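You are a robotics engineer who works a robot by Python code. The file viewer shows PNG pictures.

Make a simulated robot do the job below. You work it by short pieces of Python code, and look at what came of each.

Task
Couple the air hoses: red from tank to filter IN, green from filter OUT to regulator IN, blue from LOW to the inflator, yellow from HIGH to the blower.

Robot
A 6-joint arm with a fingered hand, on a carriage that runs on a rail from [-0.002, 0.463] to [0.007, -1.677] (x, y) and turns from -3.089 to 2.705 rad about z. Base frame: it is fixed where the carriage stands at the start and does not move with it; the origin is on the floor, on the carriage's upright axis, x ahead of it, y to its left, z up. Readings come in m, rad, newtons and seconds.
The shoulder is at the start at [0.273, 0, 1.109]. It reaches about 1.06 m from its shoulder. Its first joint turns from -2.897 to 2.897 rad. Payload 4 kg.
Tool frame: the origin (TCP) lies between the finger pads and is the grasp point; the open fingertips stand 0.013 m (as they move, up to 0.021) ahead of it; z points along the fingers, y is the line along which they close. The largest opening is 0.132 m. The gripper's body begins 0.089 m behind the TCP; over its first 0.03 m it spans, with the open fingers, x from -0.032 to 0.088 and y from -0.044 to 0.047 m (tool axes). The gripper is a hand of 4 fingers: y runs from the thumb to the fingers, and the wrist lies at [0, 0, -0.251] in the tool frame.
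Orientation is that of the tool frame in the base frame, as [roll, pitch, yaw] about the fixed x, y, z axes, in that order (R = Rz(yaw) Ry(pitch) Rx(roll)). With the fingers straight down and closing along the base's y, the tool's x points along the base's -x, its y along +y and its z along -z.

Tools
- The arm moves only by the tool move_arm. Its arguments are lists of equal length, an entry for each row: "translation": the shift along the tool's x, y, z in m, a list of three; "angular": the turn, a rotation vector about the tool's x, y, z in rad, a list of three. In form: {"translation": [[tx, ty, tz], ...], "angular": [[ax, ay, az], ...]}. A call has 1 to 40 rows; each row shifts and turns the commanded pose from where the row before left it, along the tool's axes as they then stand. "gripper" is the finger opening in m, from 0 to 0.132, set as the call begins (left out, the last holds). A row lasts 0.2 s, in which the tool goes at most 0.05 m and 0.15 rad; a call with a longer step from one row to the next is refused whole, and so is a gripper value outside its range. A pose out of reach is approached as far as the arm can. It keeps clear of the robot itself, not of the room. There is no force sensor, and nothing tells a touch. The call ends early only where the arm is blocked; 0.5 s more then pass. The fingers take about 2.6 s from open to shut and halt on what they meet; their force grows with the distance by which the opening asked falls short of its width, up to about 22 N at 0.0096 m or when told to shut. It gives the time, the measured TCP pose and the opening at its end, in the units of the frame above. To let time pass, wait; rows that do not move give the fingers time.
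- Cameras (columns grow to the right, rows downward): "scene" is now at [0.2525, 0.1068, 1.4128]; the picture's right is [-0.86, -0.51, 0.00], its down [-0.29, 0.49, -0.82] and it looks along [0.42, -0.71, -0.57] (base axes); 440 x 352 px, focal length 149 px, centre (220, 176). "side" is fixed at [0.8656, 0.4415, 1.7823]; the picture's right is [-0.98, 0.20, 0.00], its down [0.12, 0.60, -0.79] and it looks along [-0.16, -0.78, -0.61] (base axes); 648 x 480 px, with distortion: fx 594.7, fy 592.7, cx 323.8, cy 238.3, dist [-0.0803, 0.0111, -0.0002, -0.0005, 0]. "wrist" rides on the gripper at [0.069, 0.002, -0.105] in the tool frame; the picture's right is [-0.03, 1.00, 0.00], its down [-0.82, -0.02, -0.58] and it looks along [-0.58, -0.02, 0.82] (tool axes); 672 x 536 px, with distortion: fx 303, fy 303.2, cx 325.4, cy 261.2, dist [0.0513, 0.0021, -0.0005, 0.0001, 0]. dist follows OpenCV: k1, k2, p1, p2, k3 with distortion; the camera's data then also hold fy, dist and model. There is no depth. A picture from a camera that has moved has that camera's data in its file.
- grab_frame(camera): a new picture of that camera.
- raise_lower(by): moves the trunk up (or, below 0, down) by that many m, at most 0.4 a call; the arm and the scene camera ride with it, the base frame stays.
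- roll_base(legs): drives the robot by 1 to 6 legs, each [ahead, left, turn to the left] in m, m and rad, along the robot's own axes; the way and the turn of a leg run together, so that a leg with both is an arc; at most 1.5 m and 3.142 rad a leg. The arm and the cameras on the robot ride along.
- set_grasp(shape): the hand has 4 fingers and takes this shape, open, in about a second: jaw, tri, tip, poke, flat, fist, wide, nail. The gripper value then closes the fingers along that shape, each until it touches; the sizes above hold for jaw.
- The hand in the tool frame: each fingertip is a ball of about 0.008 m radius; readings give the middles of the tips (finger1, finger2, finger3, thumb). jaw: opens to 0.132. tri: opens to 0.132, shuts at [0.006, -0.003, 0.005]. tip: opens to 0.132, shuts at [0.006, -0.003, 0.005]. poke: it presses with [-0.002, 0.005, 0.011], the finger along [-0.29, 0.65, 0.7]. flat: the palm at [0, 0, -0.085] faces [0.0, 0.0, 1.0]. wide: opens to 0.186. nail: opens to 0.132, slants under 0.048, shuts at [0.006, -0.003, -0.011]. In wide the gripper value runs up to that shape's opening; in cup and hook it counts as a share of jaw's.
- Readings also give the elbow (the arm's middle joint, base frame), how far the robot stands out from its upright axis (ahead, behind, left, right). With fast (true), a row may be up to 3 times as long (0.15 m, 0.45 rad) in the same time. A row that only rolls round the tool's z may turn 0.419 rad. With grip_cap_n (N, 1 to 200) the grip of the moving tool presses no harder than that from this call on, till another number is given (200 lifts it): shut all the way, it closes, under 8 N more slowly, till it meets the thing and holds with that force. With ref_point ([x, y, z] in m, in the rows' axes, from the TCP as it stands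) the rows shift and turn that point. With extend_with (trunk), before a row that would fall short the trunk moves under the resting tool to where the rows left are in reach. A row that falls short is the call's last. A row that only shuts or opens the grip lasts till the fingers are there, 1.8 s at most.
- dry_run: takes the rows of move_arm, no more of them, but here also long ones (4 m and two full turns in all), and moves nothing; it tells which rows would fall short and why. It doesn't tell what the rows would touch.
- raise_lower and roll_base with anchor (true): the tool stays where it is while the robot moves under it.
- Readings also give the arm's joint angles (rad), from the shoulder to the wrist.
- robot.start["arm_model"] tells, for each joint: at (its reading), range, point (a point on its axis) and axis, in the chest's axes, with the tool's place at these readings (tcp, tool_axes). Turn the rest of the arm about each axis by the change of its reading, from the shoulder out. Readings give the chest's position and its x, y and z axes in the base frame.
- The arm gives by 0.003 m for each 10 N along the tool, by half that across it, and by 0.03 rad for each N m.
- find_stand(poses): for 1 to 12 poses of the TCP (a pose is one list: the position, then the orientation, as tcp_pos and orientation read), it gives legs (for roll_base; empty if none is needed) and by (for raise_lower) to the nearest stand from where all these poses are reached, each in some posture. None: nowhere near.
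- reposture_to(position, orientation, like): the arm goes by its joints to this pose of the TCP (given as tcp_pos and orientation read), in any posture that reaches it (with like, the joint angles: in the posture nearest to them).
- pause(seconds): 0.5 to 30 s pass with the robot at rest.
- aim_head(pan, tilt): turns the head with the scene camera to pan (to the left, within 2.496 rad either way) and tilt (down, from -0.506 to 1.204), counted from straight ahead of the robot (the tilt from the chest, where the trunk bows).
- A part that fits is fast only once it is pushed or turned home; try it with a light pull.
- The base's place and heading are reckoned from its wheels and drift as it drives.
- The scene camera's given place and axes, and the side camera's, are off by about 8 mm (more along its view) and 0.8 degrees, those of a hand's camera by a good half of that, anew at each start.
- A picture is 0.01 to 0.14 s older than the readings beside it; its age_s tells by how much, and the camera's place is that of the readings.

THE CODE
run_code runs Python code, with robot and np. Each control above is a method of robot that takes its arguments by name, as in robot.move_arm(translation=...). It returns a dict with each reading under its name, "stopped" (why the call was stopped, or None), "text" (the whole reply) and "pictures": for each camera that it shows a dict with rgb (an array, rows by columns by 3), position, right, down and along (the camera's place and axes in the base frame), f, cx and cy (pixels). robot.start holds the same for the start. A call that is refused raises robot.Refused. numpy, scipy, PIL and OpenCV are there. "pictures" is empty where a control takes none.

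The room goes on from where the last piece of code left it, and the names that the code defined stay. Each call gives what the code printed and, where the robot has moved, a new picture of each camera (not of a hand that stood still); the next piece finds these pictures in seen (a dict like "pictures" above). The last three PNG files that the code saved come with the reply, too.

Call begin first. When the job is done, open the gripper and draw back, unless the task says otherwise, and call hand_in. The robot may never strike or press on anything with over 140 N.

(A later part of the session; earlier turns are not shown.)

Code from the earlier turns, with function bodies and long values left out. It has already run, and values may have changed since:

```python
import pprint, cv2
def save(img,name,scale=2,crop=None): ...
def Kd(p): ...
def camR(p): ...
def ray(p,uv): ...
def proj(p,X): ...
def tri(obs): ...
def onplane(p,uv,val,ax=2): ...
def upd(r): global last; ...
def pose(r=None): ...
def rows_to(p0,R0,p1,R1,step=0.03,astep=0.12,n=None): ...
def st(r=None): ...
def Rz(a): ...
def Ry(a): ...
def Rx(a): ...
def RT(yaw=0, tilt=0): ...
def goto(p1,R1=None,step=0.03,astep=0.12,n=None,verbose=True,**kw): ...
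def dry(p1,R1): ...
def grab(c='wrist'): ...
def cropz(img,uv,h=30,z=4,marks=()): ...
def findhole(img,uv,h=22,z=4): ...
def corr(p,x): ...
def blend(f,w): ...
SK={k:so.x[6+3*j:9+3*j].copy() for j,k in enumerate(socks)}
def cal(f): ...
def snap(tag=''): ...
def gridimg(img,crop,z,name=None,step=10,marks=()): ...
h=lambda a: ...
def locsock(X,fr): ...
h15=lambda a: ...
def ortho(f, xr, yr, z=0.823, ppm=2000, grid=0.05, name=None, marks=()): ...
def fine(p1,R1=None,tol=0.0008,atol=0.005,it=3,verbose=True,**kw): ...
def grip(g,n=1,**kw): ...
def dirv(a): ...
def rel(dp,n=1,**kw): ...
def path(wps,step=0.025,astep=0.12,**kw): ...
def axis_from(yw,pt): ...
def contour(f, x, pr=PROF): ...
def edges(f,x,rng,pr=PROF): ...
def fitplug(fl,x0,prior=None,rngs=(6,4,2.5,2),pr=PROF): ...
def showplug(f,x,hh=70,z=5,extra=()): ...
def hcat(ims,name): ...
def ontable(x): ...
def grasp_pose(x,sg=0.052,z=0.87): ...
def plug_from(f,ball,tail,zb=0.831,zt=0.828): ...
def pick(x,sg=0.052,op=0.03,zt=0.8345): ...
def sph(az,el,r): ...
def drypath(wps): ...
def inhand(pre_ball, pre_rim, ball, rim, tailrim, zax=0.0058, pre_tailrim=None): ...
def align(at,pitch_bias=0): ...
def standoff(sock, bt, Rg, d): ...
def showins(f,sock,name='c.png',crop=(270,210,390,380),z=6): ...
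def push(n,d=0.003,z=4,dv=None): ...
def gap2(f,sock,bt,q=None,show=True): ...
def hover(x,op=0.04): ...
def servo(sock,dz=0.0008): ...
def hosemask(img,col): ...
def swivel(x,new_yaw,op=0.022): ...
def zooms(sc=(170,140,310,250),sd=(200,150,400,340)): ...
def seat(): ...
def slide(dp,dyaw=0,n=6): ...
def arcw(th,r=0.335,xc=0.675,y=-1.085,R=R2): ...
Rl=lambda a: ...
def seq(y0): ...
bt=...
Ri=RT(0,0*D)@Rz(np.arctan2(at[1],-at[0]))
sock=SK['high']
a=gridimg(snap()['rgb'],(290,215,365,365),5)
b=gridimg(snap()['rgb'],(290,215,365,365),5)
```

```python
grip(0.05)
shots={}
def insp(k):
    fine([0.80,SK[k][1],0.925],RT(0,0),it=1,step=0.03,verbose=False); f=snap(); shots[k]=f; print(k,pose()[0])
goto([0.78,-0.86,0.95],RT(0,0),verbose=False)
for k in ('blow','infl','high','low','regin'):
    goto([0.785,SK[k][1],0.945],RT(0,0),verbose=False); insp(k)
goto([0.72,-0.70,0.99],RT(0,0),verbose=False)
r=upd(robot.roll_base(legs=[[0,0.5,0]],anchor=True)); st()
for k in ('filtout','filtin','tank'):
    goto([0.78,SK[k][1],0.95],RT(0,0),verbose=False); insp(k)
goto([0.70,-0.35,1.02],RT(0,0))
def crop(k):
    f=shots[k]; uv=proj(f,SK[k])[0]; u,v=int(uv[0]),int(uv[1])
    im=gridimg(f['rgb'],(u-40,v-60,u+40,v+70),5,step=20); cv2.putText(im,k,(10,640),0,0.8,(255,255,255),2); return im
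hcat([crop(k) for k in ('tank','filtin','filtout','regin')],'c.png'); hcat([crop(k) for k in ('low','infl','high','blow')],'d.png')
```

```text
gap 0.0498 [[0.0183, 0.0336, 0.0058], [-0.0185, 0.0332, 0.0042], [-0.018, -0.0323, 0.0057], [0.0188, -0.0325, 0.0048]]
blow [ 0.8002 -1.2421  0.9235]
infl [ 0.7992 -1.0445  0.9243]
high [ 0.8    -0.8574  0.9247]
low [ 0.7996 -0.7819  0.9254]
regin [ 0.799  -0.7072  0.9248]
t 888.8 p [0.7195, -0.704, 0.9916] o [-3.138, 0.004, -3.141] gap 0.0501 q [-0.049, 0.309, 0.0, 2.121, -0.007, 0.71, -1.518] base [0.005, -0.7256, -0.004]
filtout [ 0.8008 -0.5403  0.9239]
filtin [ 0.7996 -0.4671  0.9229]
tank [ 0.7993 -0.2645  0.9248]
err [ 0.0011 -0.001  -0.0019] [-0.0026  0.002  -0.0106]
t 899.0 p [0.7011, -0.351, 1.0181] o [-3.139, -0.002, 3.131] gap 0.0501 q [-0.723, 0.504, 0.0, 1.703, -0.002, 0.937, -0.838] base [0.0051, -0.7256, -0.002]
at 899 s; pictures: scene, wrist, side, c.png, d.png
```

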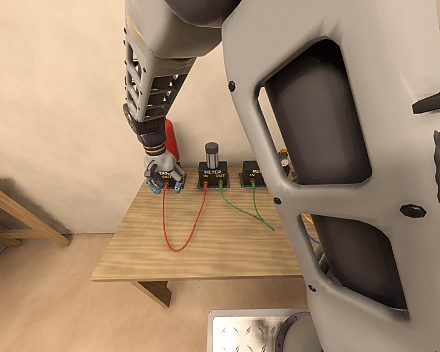

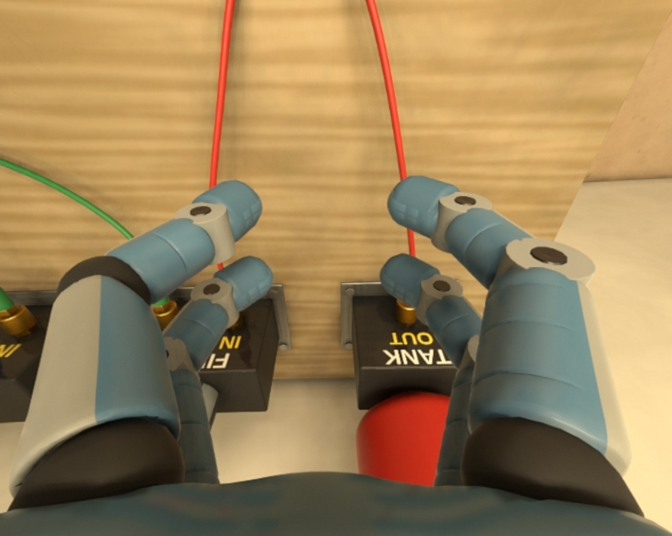

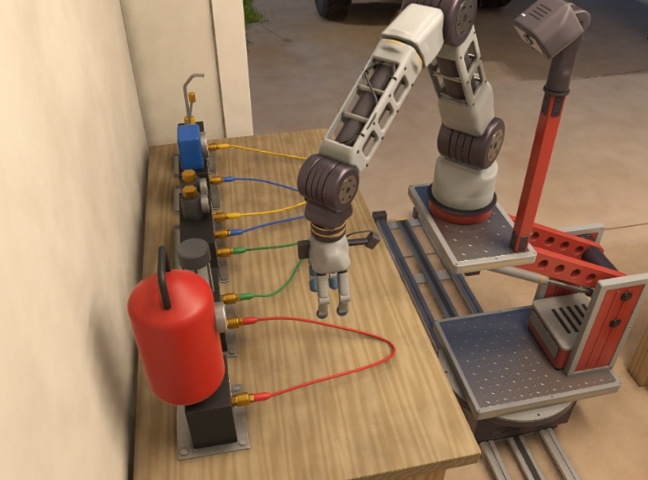

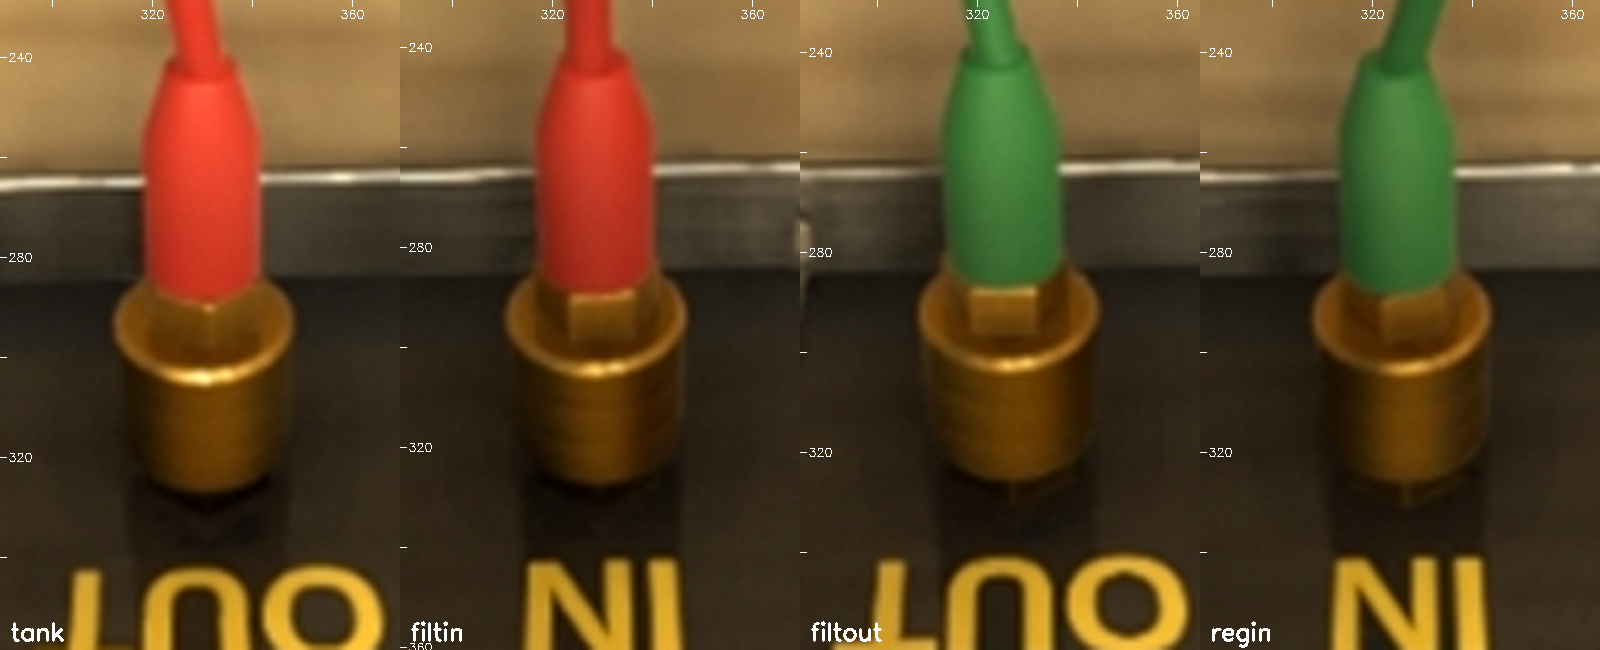

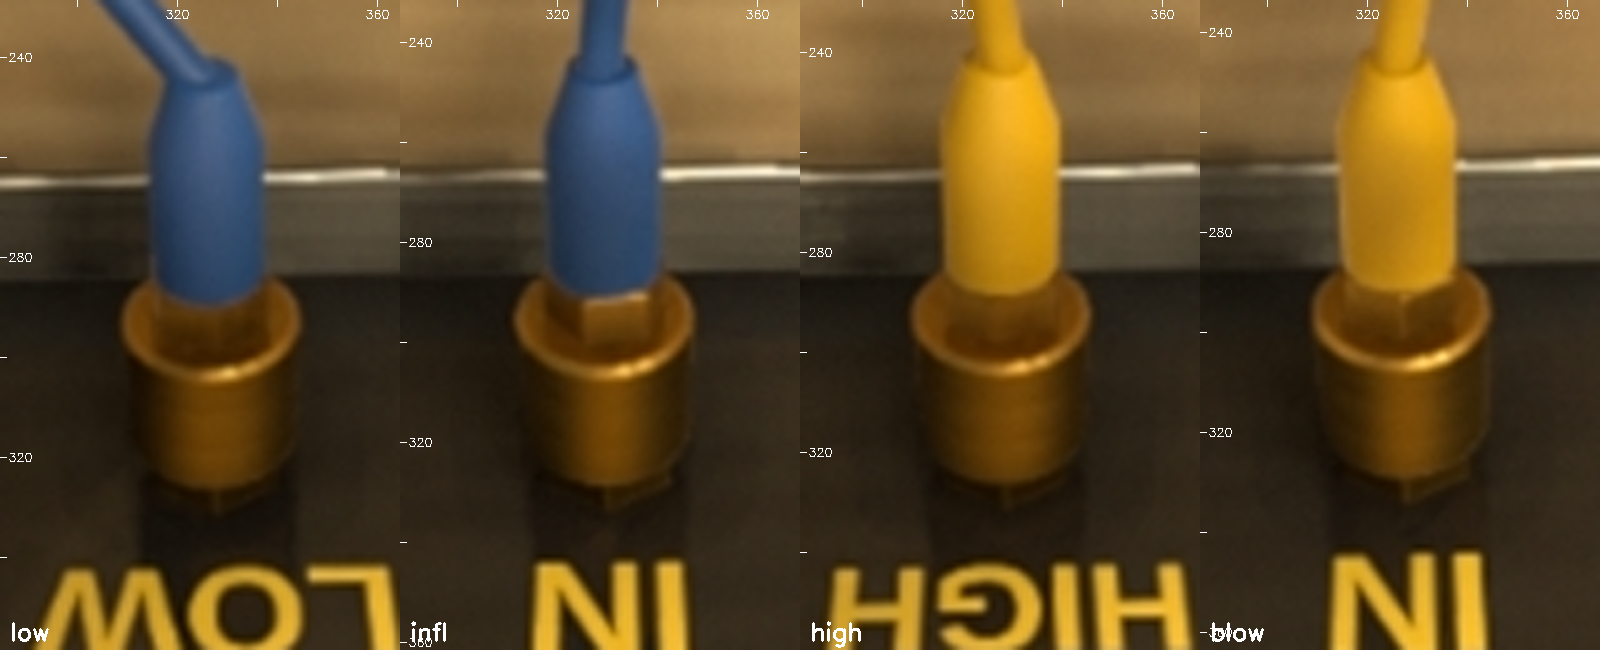

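```python
goto([0.58,-0.42,1.18],RT(0,0)); grip(0.12)
r=upd(robot.roll_base(legs=[[0,0.45,0]])); st()
upd(robot.pause(seconds=5))
gridimg(grab('side')['rgb'],(110,60,470,470),3,'d.png',step=50)
```

```text
err [-0.0008  0.0018  0.0029] [-0.0036 -0.      0.0016]
t 901.0 p [0.5792, -0.4182, 1.1829] o [-3.138, 0.0, -3.14] gap 0.0501 q [-0.791, 0.059, 0.0, 1.874, -0.002, 1.21, -0.78] base [0.0051, -0.7256, -0.004]
gap 0.121 [[0.0183, 0.0682, 0.0048], [-0.0179, 0.0682, 0.0061], [-0.0177, -0.068, 0.0063], [0.0182, -0.0682, 0.0054]]
t 905.5 p [0.5769, 0.0392, 1.1832] o [-3.138, -0.001, -3.14] gap 0.1213 q [-0.791, 0.061, 0.0, 1.873, -0.002, 1.211, -0.78] base [0.0019, -0.2661, 0.001]
at 911 s; pictures: scene, wrist, side, d.png
```

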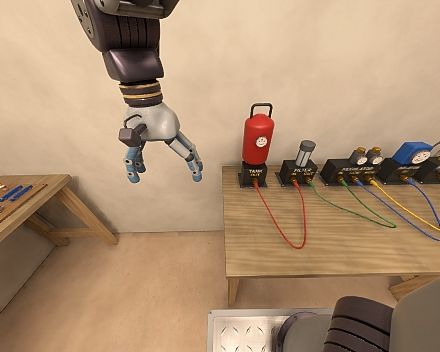

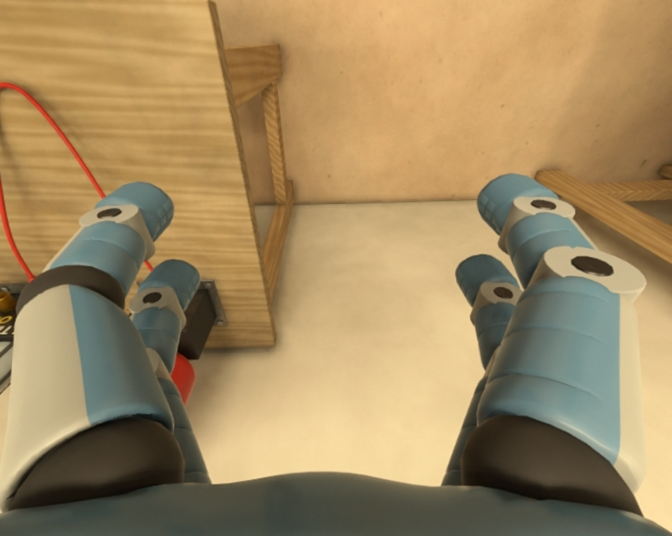

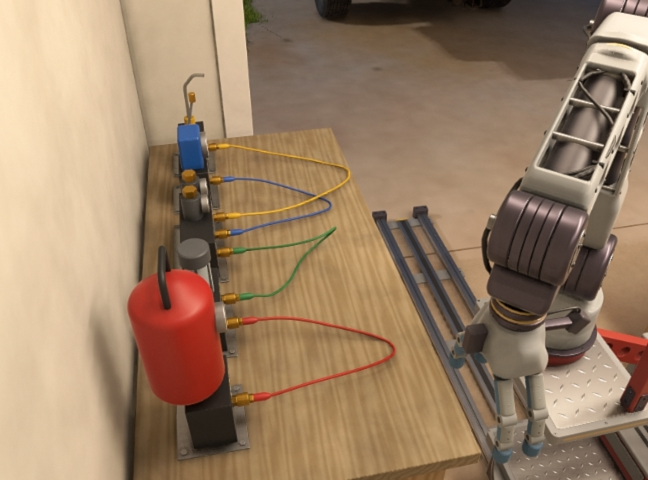

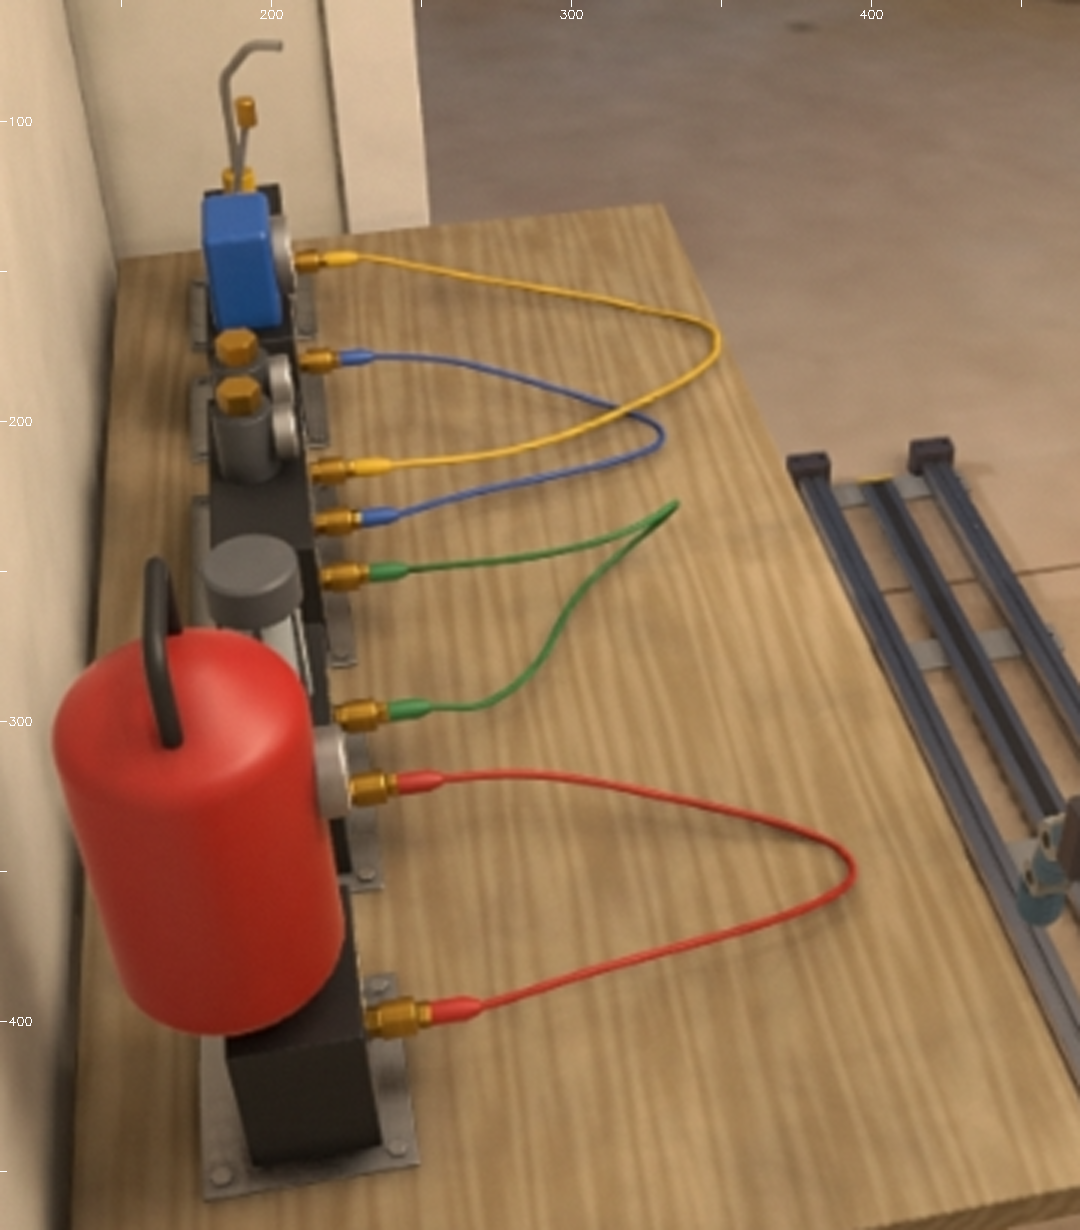

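Request:
hand_in()

```text
Handed in.
```

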